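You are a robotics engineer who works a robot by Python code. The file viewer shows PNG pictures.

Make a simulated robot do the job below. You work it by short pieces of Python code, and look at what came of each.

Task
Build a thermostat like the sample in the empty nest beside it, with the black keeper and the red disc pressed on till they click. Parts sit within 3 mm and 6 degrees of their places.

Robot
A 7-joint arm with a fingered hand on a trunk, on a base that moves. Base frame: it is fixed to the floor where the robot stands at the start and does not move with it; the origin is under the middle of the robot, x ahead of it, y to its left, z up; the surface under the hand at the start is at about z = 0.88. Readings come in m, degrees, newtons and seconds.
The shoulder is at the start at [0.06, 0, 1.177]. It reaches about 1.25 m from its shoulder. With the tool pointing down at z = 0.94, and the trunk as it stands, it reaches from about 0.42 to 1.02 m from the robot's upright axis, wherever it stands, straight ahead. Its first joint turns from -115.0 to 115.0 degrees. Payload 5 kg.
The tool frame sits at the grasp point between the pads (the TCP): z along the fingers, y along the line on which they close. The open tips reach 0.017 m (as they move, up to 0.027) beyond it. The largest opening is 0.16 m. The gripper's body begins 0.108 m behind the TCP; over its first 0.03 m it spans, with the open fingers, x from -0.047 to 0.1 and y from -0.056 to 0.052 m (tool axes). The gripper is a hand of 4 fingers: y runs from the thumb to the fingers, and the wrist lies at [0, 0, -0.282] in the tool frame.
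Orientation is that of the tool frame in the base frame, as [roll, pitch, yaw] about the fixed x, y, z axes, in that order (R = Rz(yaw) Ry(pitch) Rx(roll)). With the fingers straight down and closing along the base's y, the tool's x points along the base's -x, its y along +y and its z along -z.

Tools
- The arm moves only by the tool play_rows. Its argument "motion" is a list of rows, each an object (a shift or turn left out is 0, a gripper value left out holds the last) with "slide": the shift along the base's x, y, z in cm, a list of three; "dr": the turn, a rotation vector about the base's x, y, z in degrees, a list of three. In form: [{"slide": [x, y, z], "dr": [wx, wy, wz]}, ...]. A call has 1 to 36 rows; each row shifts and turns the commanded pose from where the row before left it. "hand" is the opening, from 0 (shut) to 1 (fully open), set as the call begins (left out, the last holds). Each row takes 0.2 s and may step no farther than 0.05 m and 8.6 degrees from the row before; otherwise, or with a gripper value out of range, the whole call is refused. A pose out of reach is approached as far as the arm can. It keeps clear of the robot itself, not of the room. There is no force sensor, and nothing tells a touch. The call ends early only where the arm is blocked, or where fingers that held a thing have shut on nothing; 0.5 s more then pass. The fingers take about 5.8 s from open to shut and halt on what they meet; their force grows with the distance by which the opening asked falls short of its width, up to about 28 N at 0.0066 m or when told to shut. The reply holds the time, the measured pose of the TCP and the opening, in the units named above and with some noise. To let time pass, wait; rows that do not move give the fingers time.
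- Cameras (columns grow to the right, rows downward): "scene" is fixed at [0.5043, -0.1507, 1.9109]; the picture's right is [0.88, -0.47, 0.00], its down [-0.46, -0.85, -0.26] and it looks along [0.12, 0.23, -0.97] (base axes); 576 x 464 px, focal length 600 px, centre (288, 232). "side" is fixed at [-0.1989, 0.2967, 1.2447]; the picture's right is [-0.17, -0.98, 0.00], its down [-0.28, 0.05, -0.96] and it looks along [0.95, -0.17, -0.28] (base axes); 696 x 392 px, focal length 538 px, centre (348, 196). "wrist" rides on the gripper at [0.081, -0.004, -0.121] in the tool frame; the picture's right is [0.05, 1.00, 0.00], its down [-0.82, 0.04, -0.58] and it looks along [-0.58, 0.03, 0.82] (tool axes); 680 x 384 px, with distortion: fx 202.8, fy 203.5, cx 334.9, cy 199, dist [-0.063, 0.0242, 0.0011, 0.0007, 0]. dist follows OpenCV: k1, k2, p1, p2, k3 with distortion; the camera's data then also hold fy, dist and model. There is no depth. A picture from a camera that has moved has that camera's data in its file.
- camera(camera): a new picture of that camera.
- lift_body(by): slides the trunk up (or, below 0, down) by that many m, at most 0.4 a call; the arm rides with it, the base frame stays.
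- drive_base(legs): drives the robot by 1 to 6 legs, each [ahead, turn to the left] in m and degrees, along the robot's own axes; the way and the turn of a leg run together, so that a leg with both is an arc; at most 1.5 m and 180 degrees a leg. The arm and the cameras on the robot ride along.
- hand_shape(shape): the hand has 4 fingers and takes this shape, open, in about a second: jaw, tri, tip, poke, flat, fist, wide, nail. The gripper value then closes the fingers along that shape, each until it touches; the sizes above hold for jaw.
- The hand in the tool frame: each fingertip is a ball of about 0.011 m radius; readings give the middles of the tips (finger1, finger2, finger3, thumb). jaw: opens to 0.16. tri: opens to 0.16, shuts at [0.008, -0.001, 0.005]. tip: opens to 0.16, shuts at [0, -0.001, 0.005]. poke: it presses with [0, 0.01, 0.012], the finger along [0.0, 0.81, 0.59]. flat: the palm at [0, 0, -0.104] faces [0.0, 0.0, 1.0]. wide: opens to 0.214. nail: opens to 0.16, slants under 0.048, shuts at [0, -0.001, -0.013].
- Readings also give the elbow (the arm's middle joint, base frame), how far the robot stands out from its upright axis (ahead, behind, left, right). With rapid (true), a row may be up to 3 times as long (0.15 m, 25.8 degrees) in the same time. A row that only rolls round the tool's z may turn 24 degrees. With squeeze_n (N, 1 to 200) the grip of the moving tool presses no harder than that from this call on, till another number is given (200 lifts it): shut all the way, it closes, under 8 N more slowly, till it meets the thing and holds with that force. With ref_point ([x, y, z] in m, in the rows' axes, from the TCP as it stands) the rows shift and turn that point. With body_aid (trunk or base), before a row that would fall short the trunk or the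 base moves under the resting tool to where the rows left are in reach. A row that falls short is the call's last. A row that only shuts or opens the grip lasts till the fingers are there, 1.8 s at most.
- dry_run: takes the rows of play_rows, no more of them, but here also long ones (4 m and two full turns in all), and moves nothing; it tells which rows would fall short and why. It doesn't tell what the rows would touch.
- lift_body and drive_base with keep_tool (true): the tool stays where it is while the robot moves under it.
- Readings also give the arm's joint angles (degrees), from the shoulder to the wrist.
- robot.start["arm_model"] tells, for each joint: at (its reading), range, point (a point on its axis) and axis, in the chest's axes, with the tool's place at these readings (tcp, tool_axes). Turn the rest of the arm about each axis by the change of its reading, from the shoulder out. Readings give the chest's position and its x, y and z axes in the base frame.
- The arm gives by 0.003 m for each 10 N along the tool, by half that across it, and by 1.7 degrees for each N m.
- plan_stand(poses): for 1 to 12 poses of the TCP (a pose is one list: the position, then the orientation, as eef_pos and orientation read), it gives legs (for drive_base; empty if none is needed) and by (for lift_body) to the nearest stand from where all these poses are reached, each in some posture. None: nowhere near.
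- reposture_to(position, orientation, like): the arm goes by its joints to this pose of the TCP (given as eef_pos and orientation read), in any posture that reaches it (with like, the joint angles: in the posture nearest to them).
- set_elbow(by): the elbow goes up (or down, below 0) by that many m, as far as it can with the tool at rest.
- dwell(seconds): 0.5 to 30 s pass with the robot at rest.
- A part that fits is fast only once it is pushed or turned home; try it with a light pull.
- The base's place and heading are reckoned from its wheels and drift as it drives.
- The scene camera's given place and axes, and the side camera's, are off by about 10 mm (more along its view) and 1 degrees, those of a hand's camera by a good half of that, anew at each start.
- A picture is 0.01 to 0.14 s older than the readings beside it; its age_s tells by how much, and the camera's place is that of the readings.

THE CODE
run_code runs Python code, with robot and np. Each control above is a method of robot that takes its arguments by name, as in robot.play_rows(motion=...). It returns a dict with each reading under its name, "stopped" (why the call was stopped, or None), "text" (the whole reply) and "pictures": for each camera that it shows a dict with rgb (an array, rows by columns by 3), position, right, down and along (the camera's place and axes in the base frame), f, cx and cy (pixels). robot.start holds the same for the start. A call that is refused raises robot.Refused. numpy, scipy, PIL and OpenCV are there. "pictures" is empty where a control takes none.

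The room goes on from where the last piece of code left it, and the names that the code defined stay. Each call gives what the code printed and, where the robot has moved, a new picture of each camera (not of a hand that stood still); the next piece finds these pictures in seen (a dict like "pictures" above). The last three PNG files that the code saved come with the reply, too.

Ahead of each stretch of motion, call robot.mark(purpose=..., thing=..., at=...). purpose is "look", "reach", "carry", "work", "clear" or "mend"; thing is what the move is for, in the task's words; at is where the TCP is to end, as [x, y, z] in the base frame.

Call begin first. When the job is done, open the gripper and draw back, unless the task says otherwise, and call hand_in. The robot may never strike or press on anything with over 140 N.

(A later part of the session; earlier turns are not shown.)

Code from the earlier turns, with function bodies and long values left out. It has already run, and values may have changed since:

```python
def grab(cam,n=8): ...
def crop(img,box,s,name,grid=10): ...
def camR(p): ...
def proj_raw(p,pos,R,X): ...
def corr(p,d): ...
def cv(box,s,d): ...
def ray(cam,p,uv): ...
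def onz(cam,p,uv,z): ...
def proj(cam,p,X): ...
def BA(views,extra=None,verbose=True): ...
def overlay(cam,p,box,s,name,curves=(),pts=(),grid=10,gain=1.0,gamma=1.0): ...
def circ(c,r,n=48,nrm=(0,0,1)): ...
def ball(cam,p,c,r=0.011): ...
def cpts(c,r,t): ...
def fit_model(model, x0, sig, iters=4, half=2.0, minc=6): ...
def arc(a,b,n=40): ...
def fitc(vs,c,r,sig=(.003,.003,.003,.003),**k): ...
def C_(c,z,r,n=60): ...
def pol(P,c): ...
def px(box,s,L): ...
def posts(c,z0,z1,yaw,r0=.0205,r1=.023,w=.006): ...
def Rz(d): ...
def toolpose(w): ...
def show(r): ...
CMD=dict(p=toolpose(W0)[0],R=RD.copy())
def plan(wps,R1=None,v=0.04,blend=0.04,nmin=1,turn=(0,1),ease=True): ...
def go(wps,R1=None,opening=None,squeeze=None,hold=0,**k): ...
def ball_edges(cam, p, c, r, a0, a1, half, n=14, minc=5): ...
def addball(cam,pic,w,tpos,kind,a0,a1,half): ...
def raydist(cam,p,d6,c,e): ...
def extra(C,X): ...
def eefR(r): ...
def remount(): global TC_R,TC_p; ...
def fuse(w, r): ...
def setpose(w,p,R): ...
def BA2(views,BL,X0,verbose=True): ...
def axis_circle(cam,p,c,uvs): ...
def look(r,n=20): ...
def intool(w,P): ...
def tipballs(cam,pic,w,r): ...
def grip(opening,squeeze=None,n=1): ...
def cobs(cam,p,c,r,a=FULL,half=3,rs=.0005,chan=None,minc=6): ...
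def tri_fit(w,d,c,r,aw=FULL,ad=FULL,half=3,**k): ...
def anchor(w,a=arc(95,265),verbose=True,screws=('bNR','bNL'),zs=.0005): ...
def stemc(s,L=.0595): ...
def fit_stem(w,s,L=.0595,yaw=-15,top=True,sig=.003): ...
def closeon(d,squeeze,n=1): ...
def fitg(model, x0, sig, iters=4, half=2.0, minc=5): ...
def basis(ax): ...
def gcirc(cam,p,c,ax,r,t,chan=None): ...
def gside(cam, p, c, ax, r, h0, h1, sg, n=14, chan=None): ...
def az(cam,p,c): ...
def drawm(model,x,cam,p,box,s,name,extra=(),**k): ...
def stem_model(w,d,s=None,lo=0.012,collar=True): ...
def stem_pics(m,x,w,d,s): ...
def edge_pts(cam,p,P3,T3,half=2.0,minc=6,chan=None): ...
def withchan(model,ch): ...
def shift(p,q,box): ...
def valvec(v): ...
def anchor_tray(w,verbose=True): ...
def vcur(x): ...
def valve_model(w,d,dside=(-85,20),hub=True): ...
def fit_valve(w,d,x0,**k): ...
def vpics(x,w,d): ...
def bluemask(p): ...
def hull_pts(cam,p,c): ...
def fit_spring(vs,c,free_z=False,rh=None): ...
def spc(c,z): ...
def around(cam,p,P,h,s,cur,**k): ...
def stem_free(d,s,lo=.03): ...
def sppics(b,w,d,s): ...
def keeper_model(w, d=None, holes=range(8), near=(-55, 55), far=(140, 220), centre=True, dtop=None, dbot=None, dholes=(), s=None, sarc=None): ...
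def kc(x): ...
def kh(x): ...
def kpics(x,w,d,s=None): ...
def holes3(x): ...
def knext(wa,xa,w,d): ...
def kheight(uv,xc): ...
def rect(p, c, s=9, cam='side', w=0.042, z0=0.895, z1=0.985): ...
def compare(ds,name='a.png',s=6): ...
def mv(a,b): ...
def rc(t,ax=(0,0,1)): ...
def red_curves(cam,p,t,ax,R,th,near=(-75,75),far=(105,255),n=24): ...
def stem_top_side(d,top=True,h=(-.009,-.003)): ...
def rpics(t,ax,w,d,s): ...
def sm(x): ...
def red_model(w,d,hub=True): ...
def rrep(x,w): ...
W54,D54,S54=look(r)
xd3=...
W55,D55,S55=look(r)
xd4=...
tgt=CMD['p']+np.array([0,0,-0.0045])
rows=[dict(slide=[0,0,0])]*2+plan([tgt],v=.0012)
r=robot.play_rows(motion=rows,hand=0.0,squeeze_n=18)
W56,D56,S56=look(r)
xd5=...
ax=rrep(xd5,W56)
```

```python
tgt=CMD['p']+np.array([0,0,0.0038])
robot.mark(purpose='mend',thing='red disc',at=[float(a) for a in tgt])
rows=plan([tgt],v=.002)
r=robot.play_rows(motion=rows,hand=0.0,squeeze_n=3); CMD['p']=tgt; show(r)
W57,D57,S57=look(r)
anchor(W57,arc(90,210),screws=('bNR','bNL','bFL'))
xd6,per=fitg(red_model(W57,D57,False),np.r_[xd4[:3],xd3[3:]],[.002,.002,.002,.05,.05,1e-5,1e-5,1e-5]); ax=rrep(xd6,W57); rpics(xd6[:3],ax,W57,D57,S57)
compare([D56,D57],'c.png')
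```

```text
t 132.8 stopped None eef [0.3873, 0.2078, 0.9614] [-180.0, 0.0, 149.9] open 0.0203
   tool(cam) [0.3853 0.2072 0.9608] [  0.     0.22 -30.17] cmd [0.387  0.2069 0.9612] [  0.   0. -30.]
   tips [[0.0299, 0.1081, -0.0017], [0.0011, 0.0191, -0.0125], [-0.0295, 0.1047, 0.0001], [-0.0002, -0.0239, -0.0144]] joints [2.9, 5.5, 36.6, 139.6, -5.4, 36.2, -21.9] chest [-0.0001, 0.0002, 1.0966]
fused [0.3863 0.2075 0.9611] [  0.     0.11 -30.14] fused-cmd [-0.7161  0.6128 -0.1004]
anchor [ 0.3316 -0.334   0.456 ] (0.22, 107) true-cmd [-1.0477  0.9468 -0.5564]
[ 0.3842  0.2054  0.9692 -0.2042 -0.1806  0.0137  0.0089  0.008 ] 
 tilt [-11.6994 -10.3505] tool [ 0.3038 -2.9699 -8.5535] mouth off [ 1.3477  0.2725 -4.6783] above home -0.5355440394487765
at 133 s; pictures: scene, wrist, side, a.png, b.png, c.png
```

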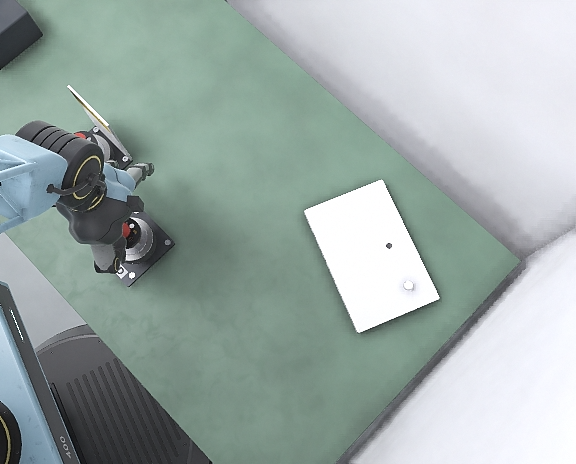

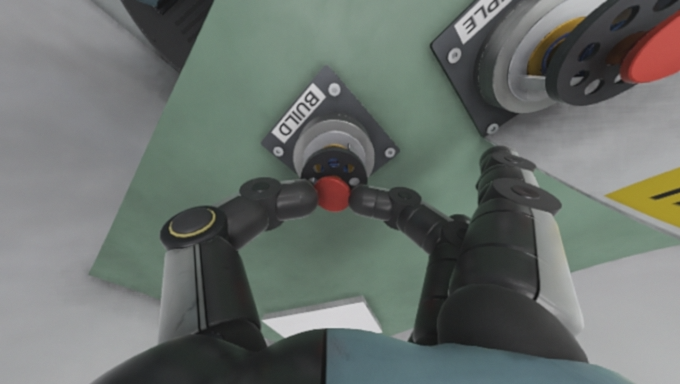

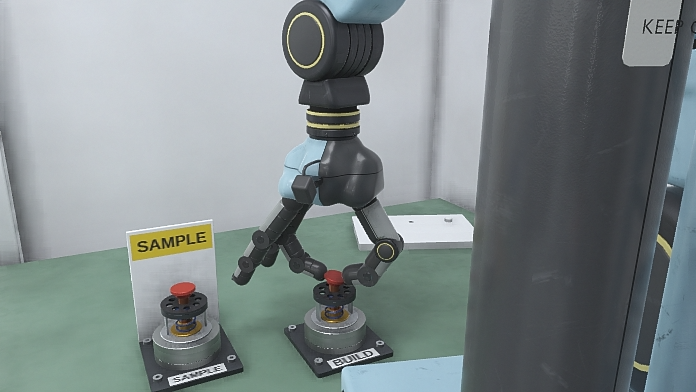

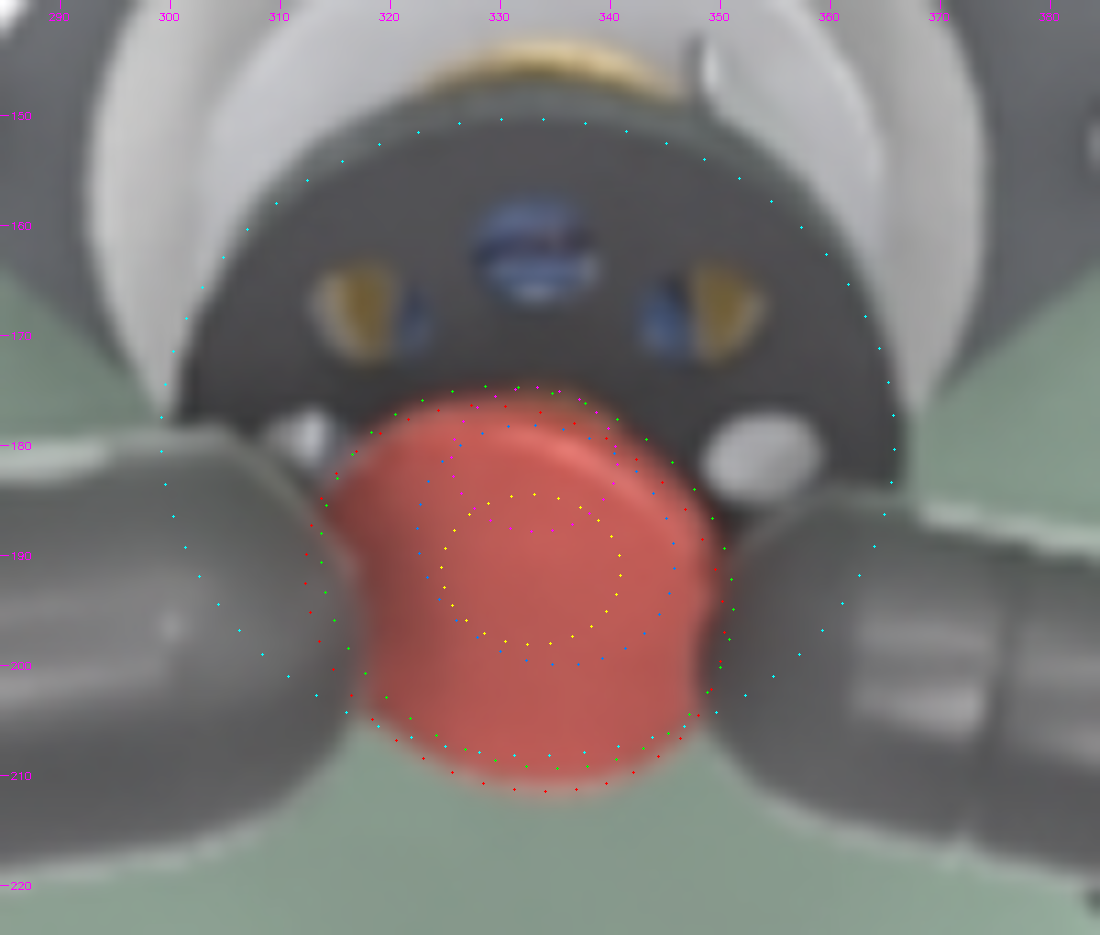

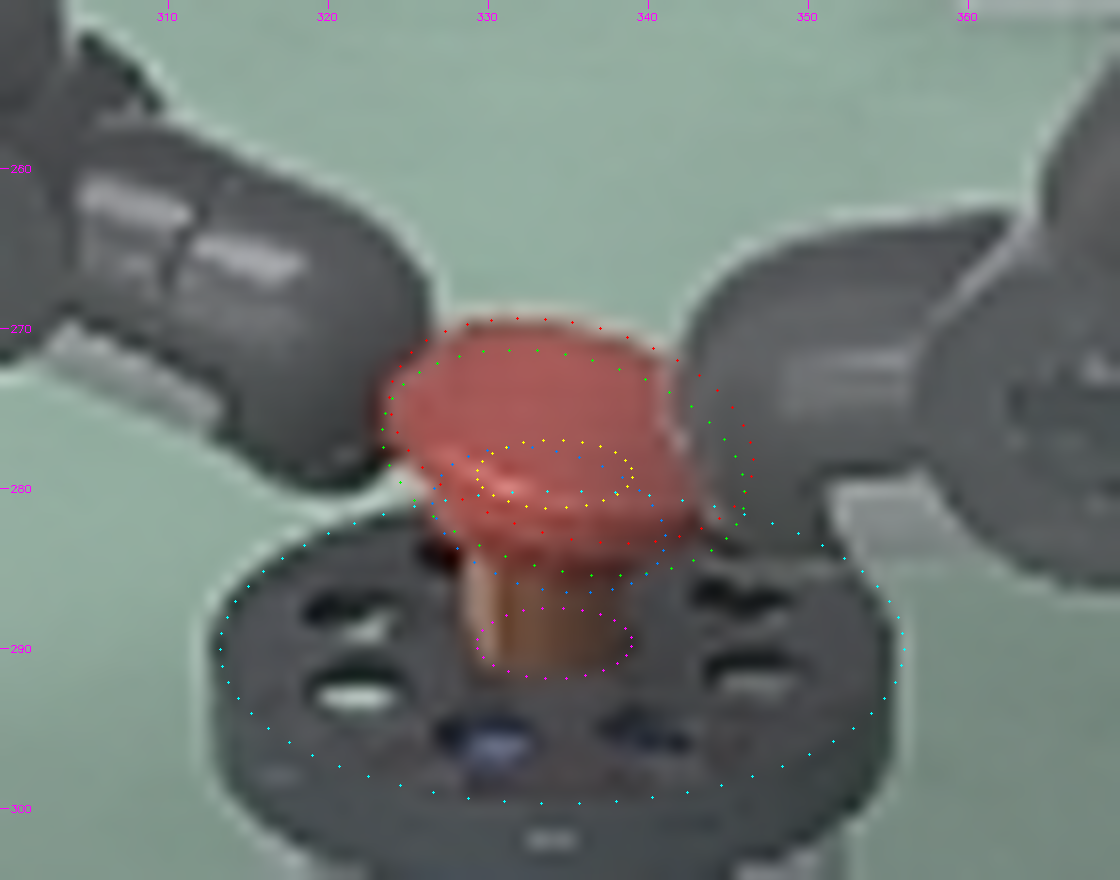

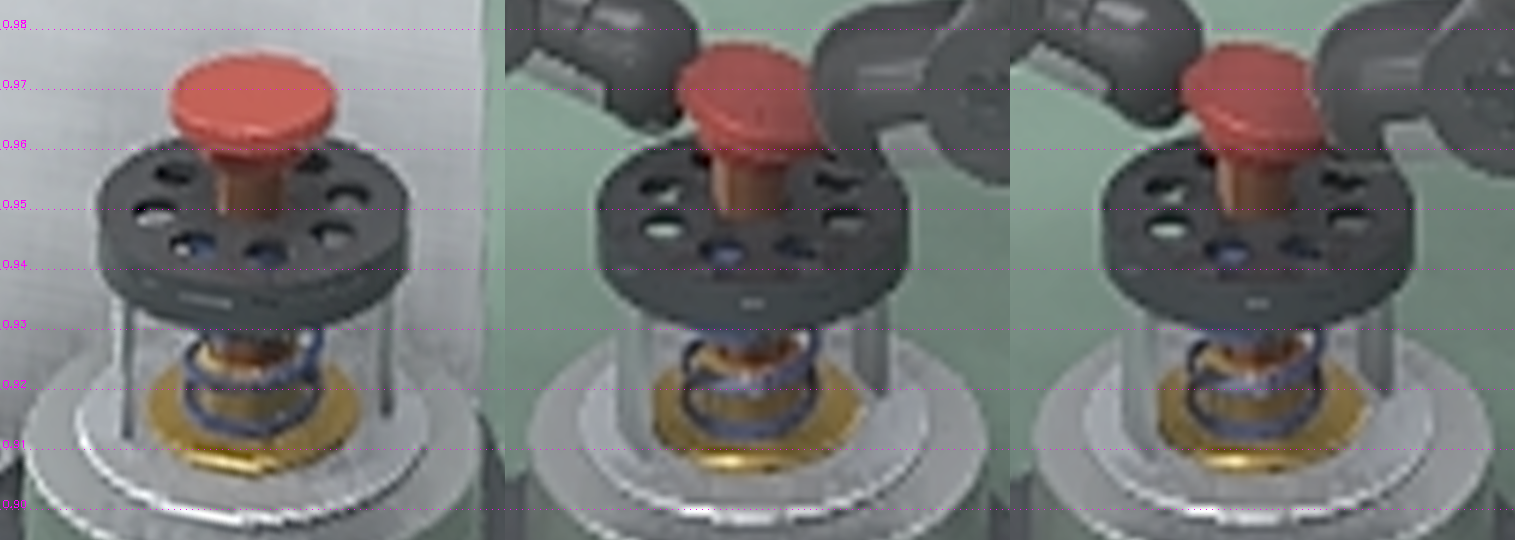

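```python
robot.mark(purpose='mend',thing='red disc',at=[float(a) for a in CMD['p']])
r=grip(0.035)
W58,D58,S58=look(r)
anchor(W58,arc(90,210),screws=('bNR','bNL','bFL'))
xd7,per=fitg(red_model(W58,D58,False),np.r_[xd4[:3],xd3[3:]],[.002,.002,.002,.05,.05,1e-5,1e-5,1e-5]); ax=rrep(xd7,W58); rpics(xd7[:3],ax,W58,D58,S58)
compare([D57,D58],'c.png')
```

```text
t 134.2 stopped None eef [0.3864, 0.2081, 0.9603] [179.9, 0.0, 149.9] open 0.0365
   tool(cam) [0.3852 0.2089 0.9598] [  0.04   0.18 -30.13] cmd [0.387  0.2069 0.9612] [  0.   0. -30.]
   tips [[0.0298, 0.1233, -0.0139], [-0.001, 0.0278, -0.0125], [-0.03, 0.123, -0.0131], [-0.0002, -0.0304, -0.0134]] joints [2.8, 5.6, 36.6, 139.7, -5.5, 36.0, -21.8] chest [-0.0, 0.0002, 1.0966]
fused [0.3858 0.2085 0.9601] [  0.07   0.08 -30.11] fused-cmd [-1.2052  1.6171 -1.131 ]
anchor [-0.1085  0.622   0.5339] (0.23, 106) true-cmd [-1.0967  0.9951 -1.6649]
[ 0.3851  0.2069  0.9697 -0.088   0.0243  0.0137  0.0089  0.008 ] 
 tilt [-5.0412  1.3939] tool [  0.1965  -1.2289 -10.1576] mouth off [ 1.2979  0.0146 -4.4588] above home -0.04260095427233157
at 134 s; pictures: scene, wrist, side, a.png, b.png, c.png
```

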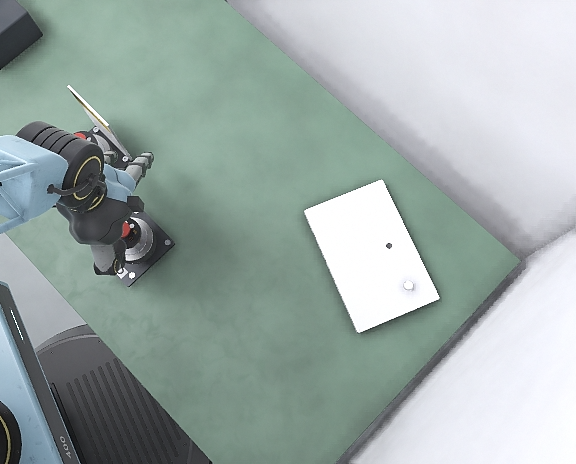

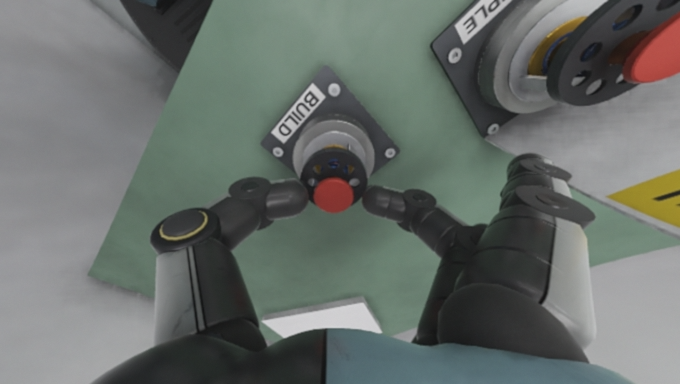

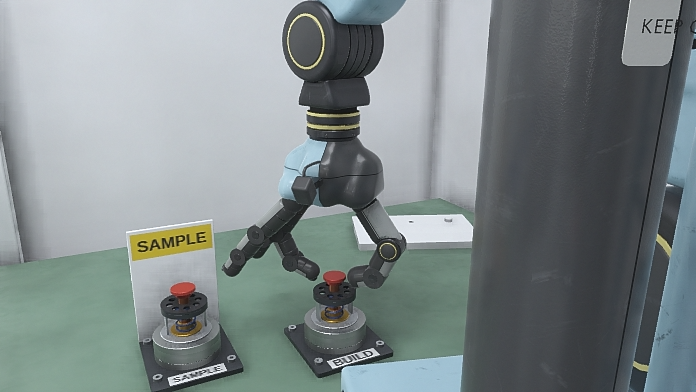

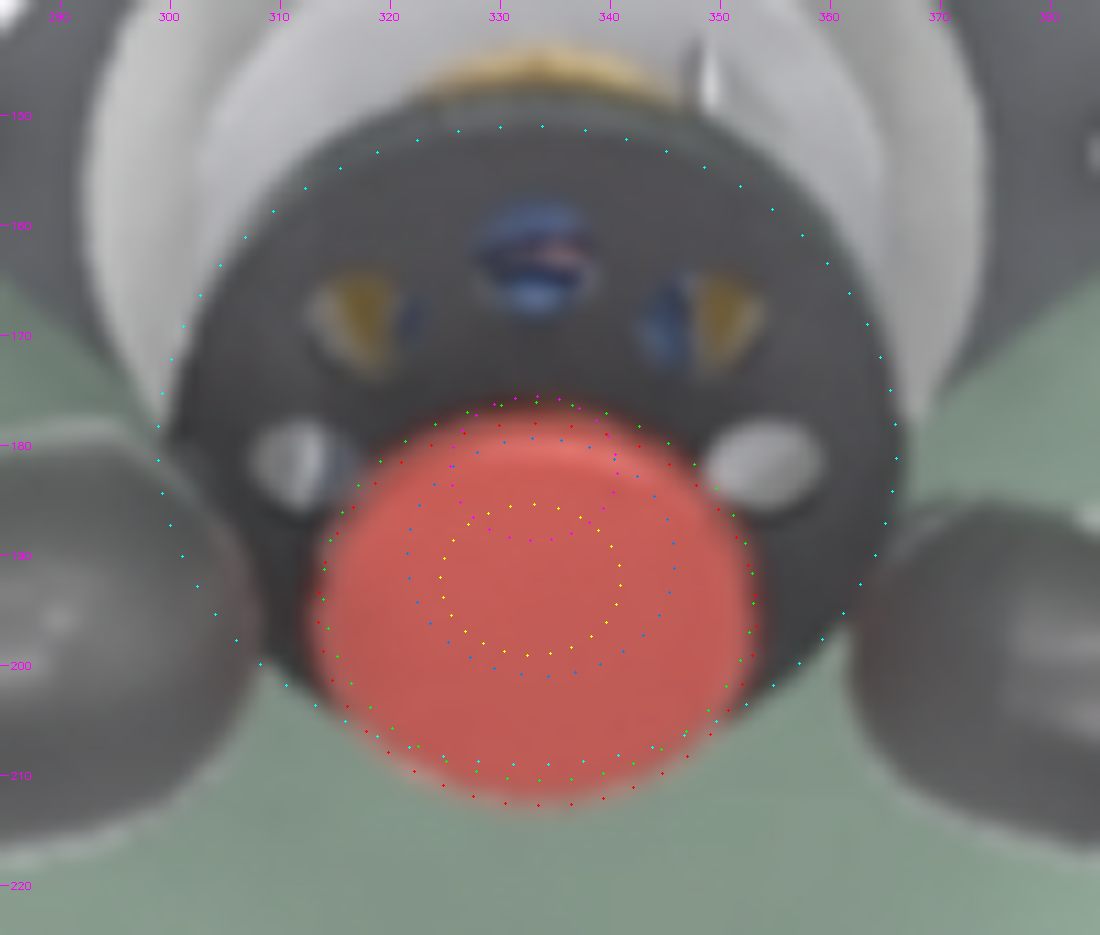

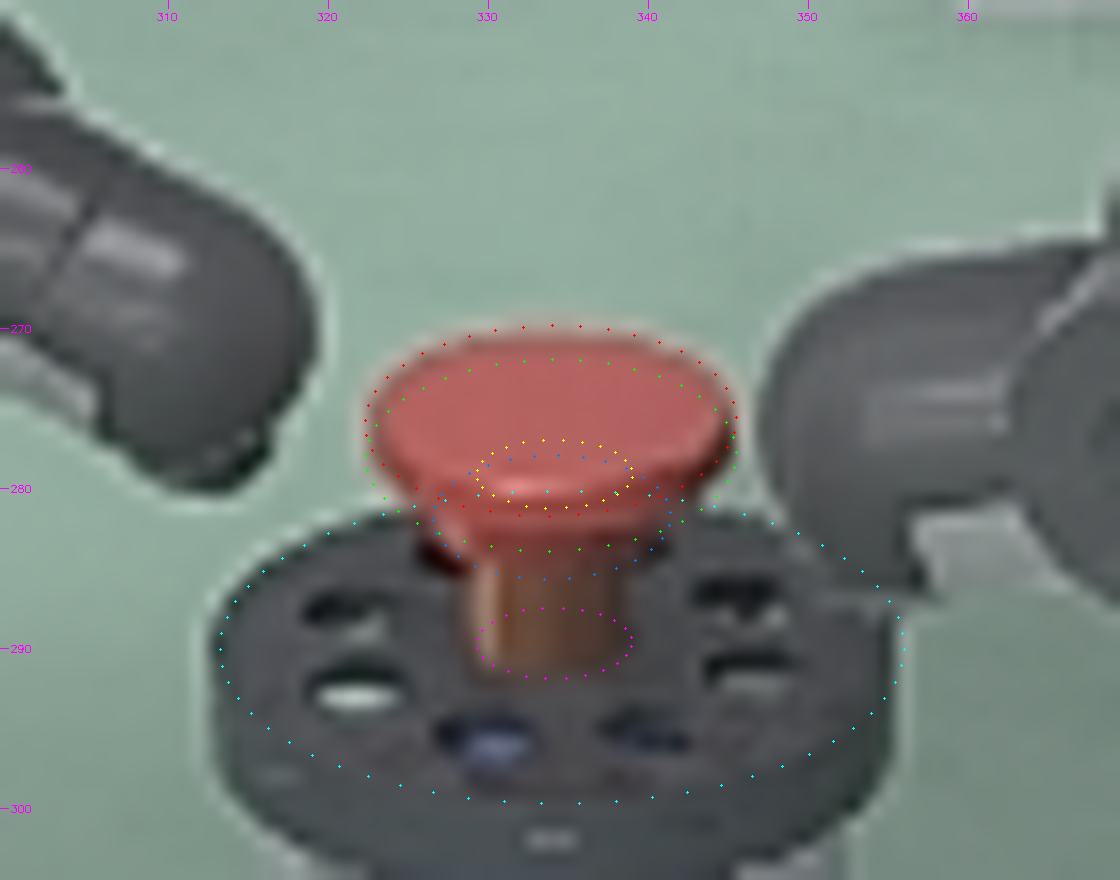

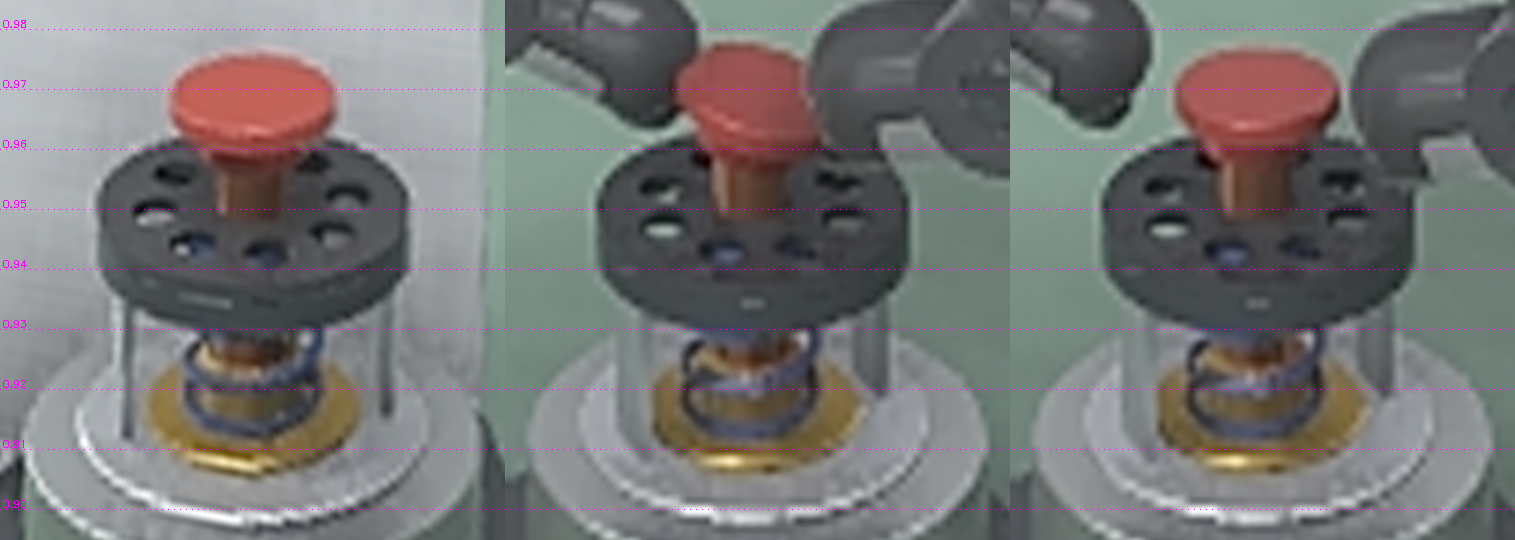

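```python
P_REL=CMD['p'].copy()
tgt=CMD['p']+np.array([-.0005,-.0012,0.0135])
robot.mark(purpose='reach',thing='red disc',at=[float(a) for a in tgt])
r=go([tgt],v=.008)
r=grip(0.0,25)
W59,D59,S59=look(r)
anchor(W59,arc(90,210),screws=('bNR','bNL','bFL'))
rpics(xd7[:3],np.array([0,0,1.]),W59,D59,S59)
compare([D58,D59],'c.png')
```

```text
3 rows
t 135.1 stopped None eef [0.3863, 0.2071, 0.9726] [179.9, 0.0, 149.9] open 0.0365
   tool(cam) [0.3849 0.2082 0.9733] [  0.07   0.14 -30.17] cmd [0.3865 0.2057 0.9747] [  0.   0. -30.]
   tips [[0.0299, 0.1237, -0.0144], [-0.001, 0.0278, -0.0125], [-0.0308, 0.1238, -0.0149], [-0.0001, -0.0298, -0.014]] joints [3.4, 3.7, 36.8, 139.1, -3.5, 38.0, -23.9] chest [-0.0, 0.0002, 1.0967]
t 137.4 stopped None eef [0.3862, 0.2072, 0.9723] [179.9, 0.0, 149.9] open 0.0001
   tool(cam) [0.3848 0.2082 0.9729] [  0.04   0.18 -30.19] cmd [0.3865 0.2057 0.9747] [  0.   0. -30.]
   tips [[0.0296, 0.1218, -0.0126], [0.0003, 0.0067, -0.0111], [-0.0294, 0.1219, -0.0118], [0.0009, -0.0124, -0.014]] joints [3.4, 3.8, 36.8, 139.1, -3.5, 38.0, -23.8] chest [-0.0, 0.0002, 1.0967]
fused [0.3855 0.2077 0.9726] [  0.07   0.07 -30.14] fused-cmd [-1.0151  2.0312 -2.0759]
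anchor [-0.2294  0.1528 -0.2559] (0.28, 112) true-cmd [-0.7857  1.8784 -1.8201]
at 137 s; pictures: scene, wrist, side, a.png, b.png, c.png
```

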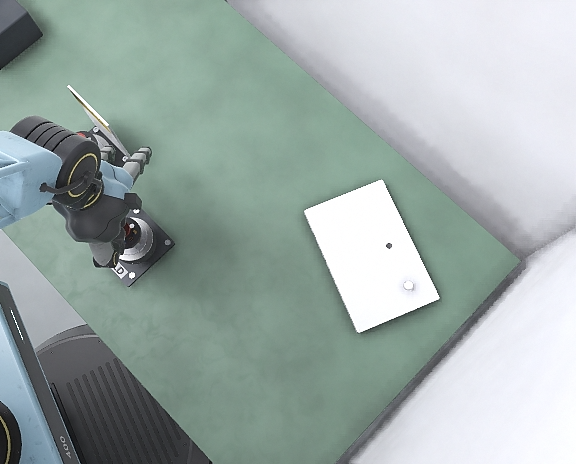

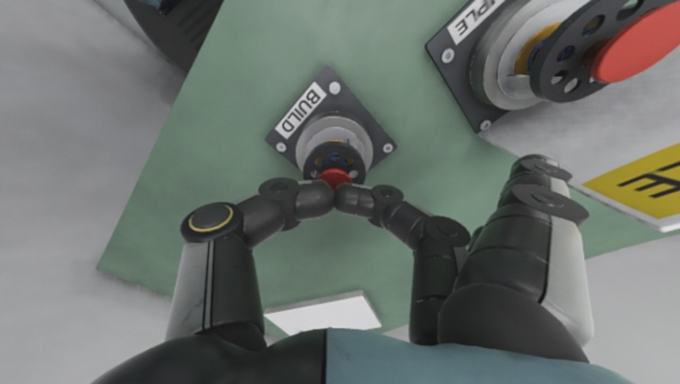

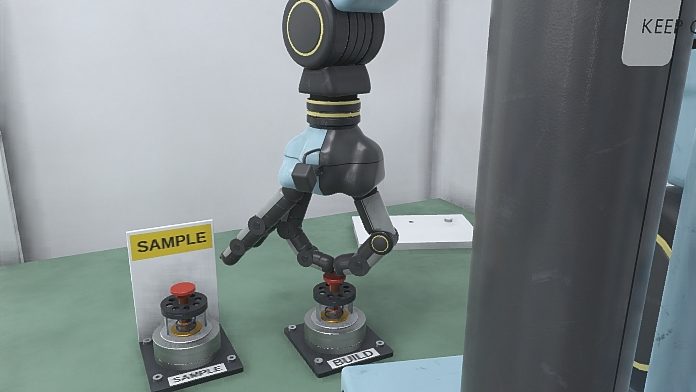

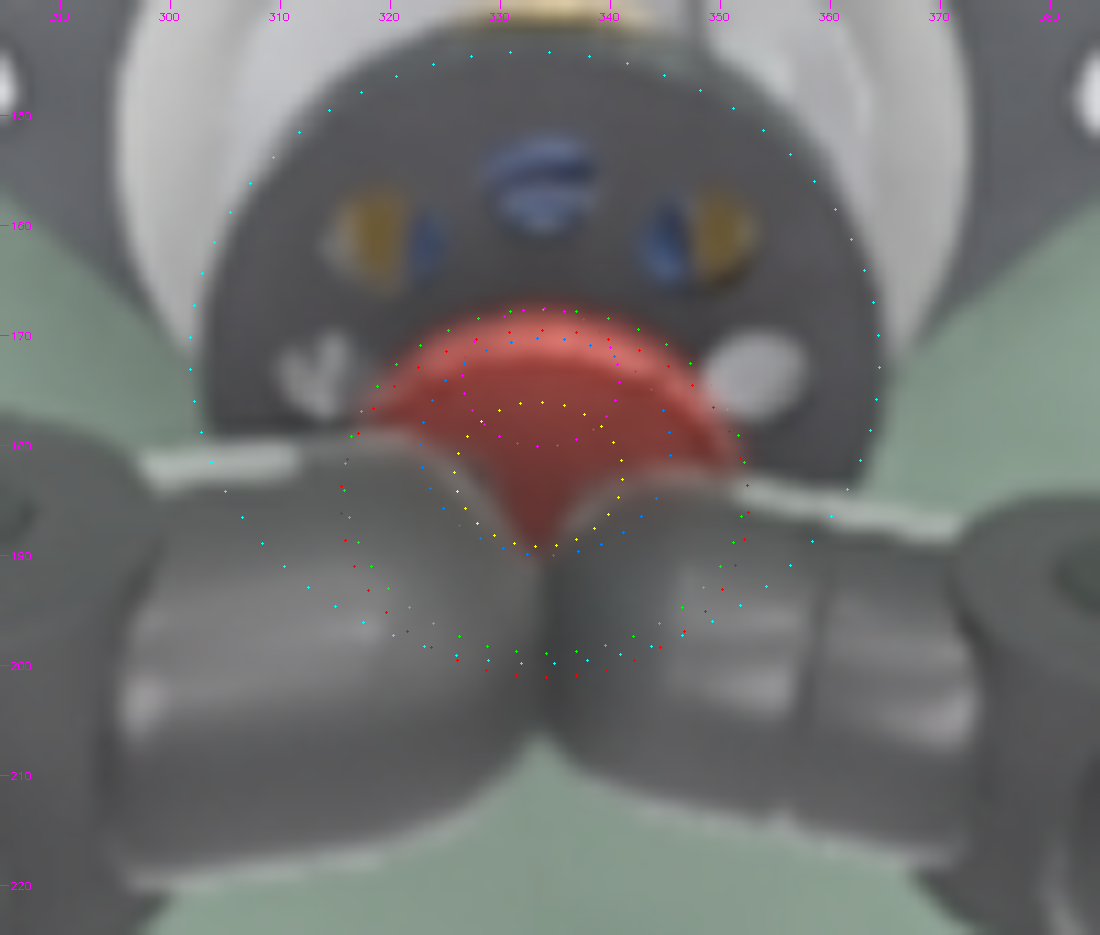

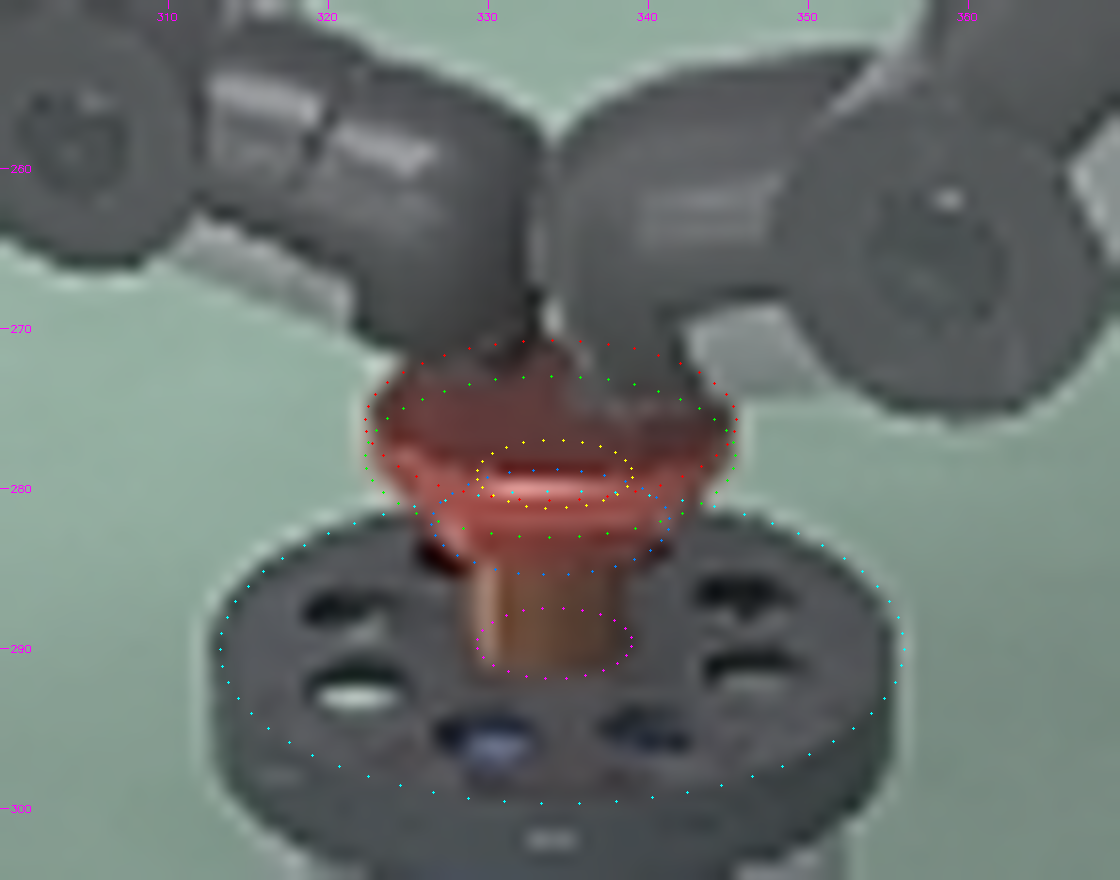

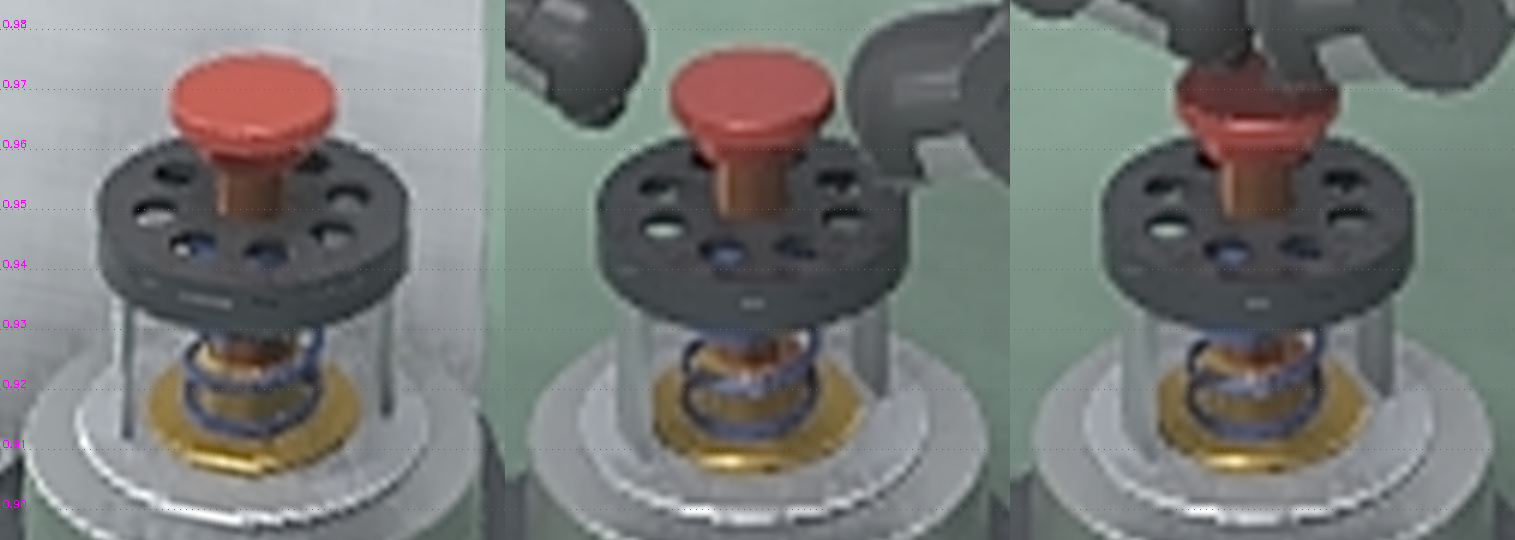

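```python
P_ABOVE=CMD['p'].copy()
tgt=CMD['p']+np.array([0,0,-0.0072])
robot.mark(purpose='work',thing='red disc',at=[float(a) for a in tgt])
r=go([tgt],v=.002)
W60,D60,S60=look(r)
anchor(W60,arc(90,210),screws=('bNR','bNL','bFL'))
rpics(xd7[:3],np.array([0,0,1.]),W60,D60,S60)
print('disc',shift(D59,D60,(326,279,342,287)),'palm',shift(D59,D60,(290,135,380,195)),'keeper',shift(D59,D60,(312,288,357,305)))
compare([D59,D60],'c.png')
```

```text
7 rows
t 139.3 stopped None eef [0.3863, 0.2073, 0.9681] [179.9, 0.0, 149.8] open 0.0001
   tool(cam) [0.3864 0.2083 0.9659] [  0.03   0.09 -30.07] cmd [0.3865 0.2057 0.9675] [  0.   0. -30.]
   tips [[0.0296, 0.0984, 0.0045], [-0.0002, 0.0045, -0.0131], [-0.0299, 0.1018, 0.0007], [-0.0002, -0.0116, -0.0146]] joints [3.1, 4.6, 36.6, 139.4, -4.4, 37.1, -23.0] chest [-0.0, 0.0002, 1.0966]
fused [0.3864 0.2078 0.967 ] [  0.07   0.03 -30.14] fused-cmd [-0.1416  2.12   -0.5146]
anchor [0.7147 0.5049 0.2844] (0.31, 108) true-cmd [-0.8563  1.615  -0.799 ]
disc [-0.25  0.84] palm [0.4  5.62] keeper [ 0.03 -0.02]
at 139 s; pictures: scene, wrist, side, a.png, b.png, c.png
```

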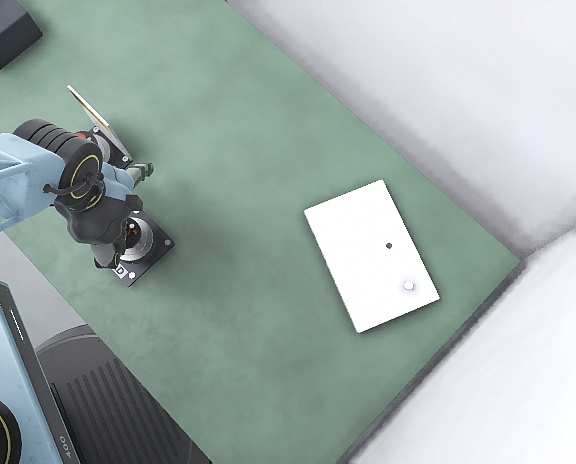

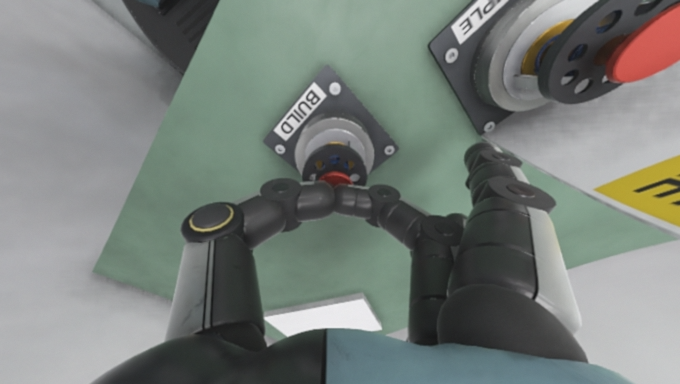

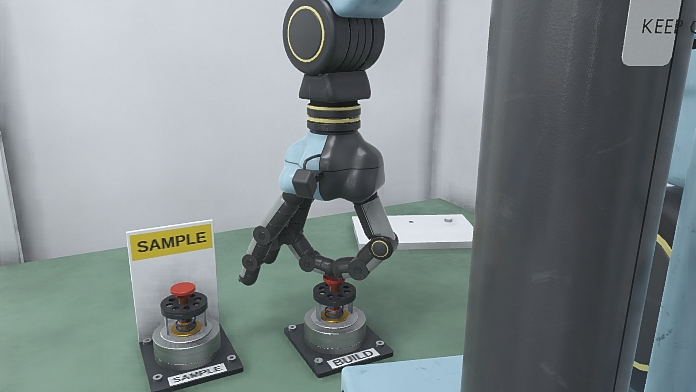

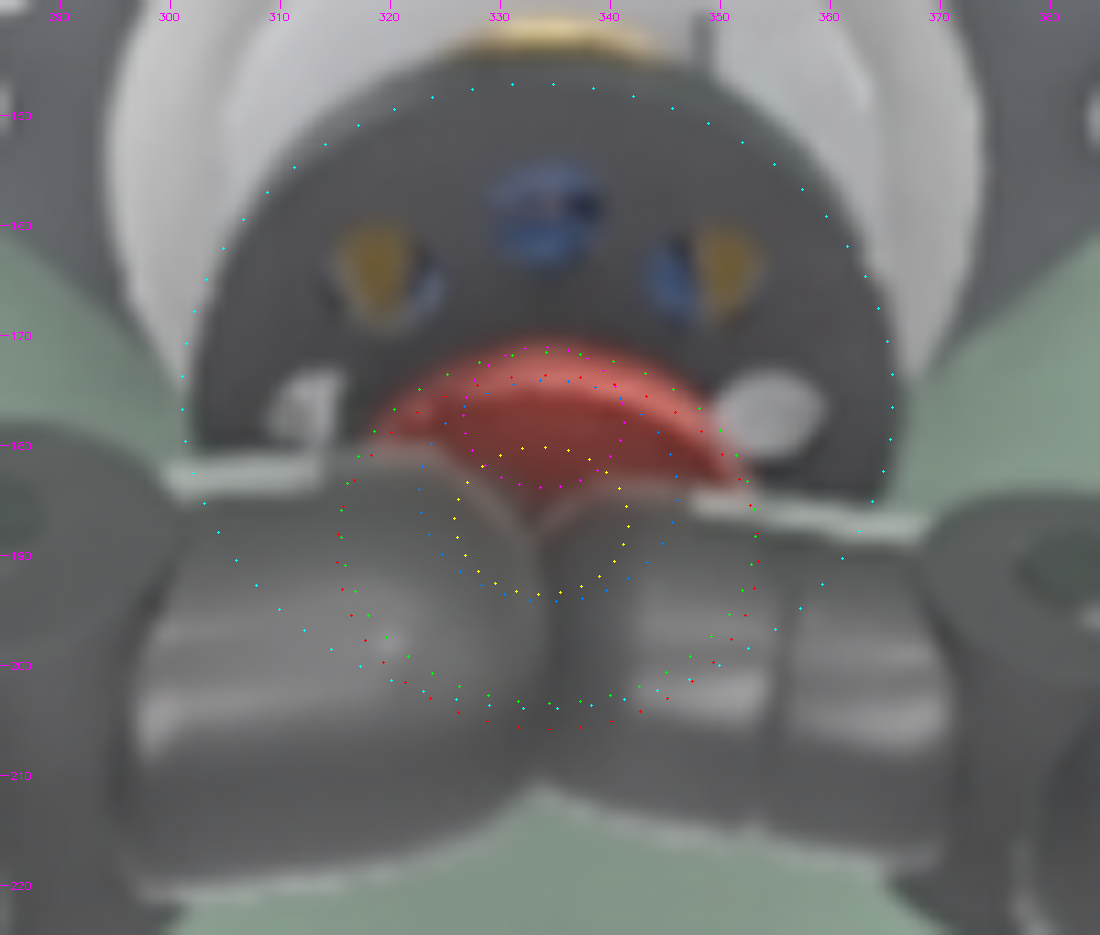

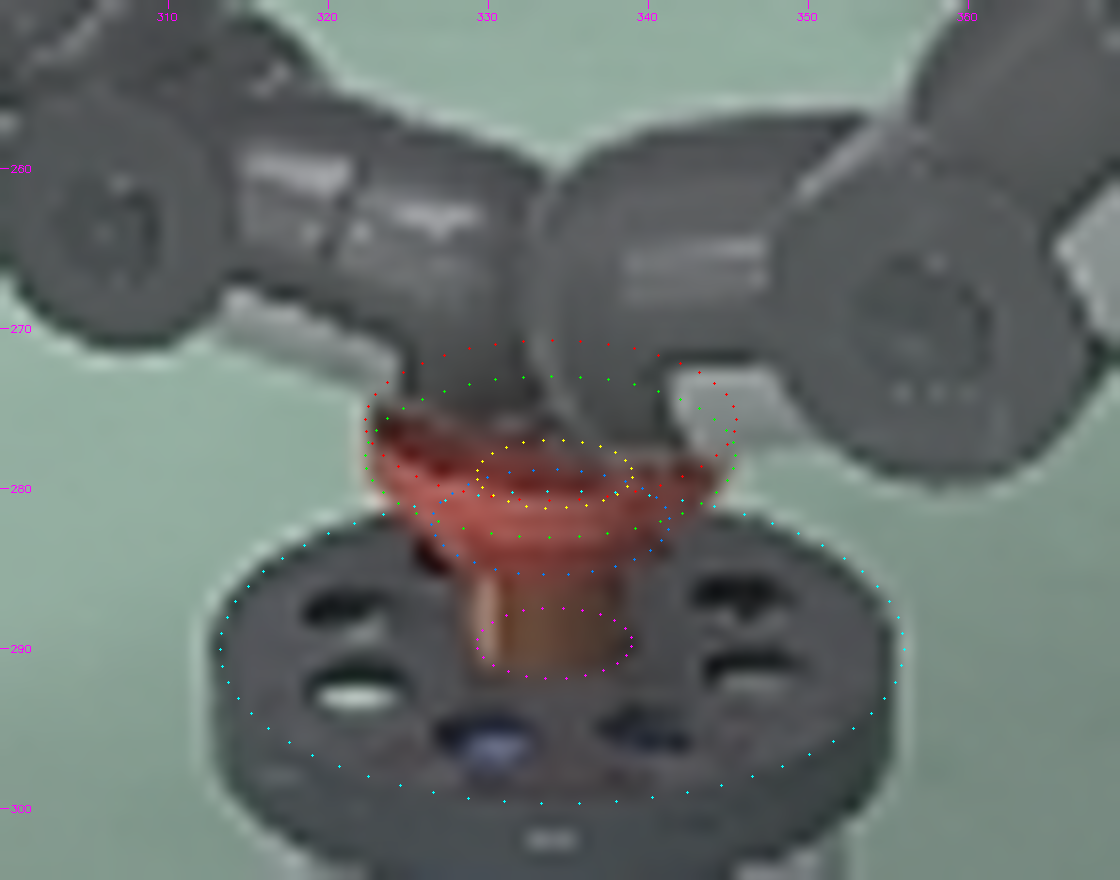

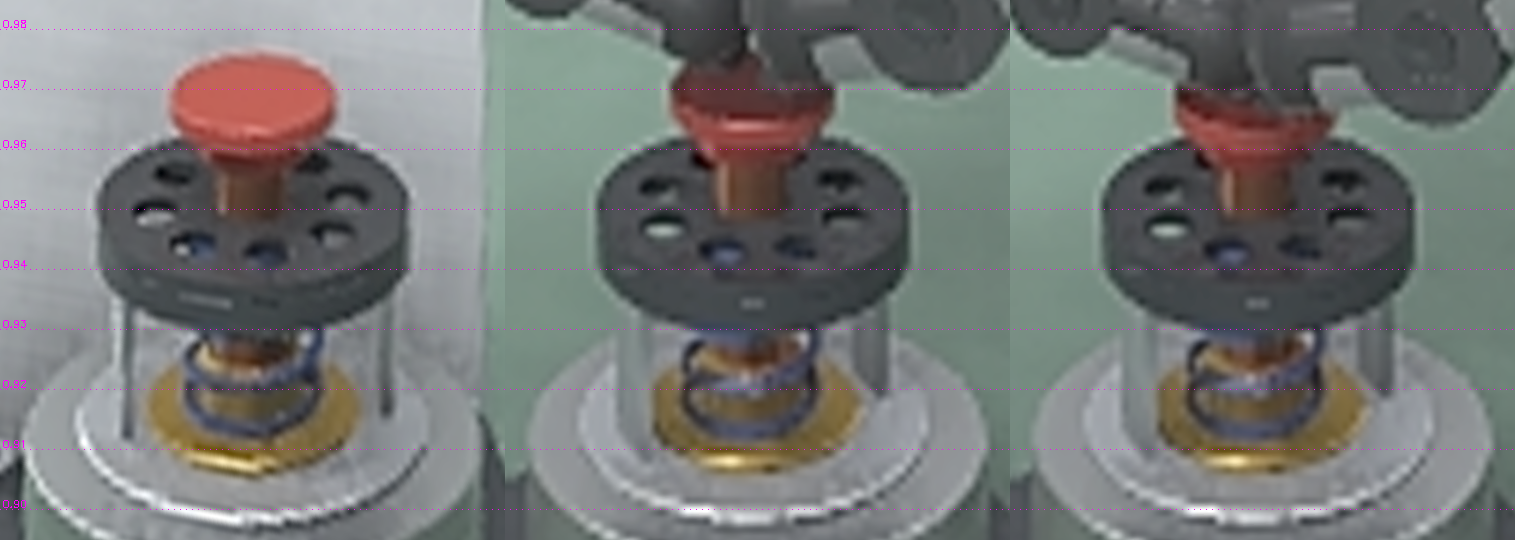

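```python
tgt=CMD['p']+np.array([0,0.0002,-0.0050])
robot.mark(purpose='work',thing='red disc',at=[float(a) for a in tgt])
r=go([tgt],v=.002)
W61,D61,S61=look(r)
anchor(W61,arc(90,210),screws=('bNR','bNL','bFL'))
rpics(xd7[:3],np.array([0,0,1.]),W61,D61,S61)
print('disc',shift(D60,D61,(326,279,342,287)),'palm',shift(D60,D61,(290,135,380,195)),'keeper',shift(D60,D61,(312,288,357,305)))
compare([D60,D61],'c.png')
```

```text
5 rows
t 140.5 stopped None eef [0.3863, 0.2073, 0.968] [-180.0, 0.0, 149.9] open 0.0001
   tool(cam) [0.3853 0.2064 0.9652] [  0.08   0.06 -30.17] cmd [0.3865 0.2059 0.9625] [  0.   0. -30.]
   tips [[0.0307, 0.0944, 0.0051], [-0.0004, 0.0056, -0.0141], [-0.0298, 0.0938, 0.0038], [-0.0007, -0.0107, -0.0153]] joints [3.0, 4.8, 36.6, 139.5, -4.6, 36.8, -22.7] chest [-0.0004, 0.0001, 1.0968]
fused [0.3858 0.2069 0.9666] [  0.04   0.03 -30.14] fused-cmd [-0.7293  1.0002  4.0987]
anchor [ 0.1381 -0.3056  1.0186] (0.32, 106) true-cmd [-0.8675  1.3059  3.0802]
disc [0.09 0.13] palm [0.09 1.07] keeper [0.01 0.  ]
at 141 s; pictures: scene, wrist, side, a.png, b.png, c.png
```

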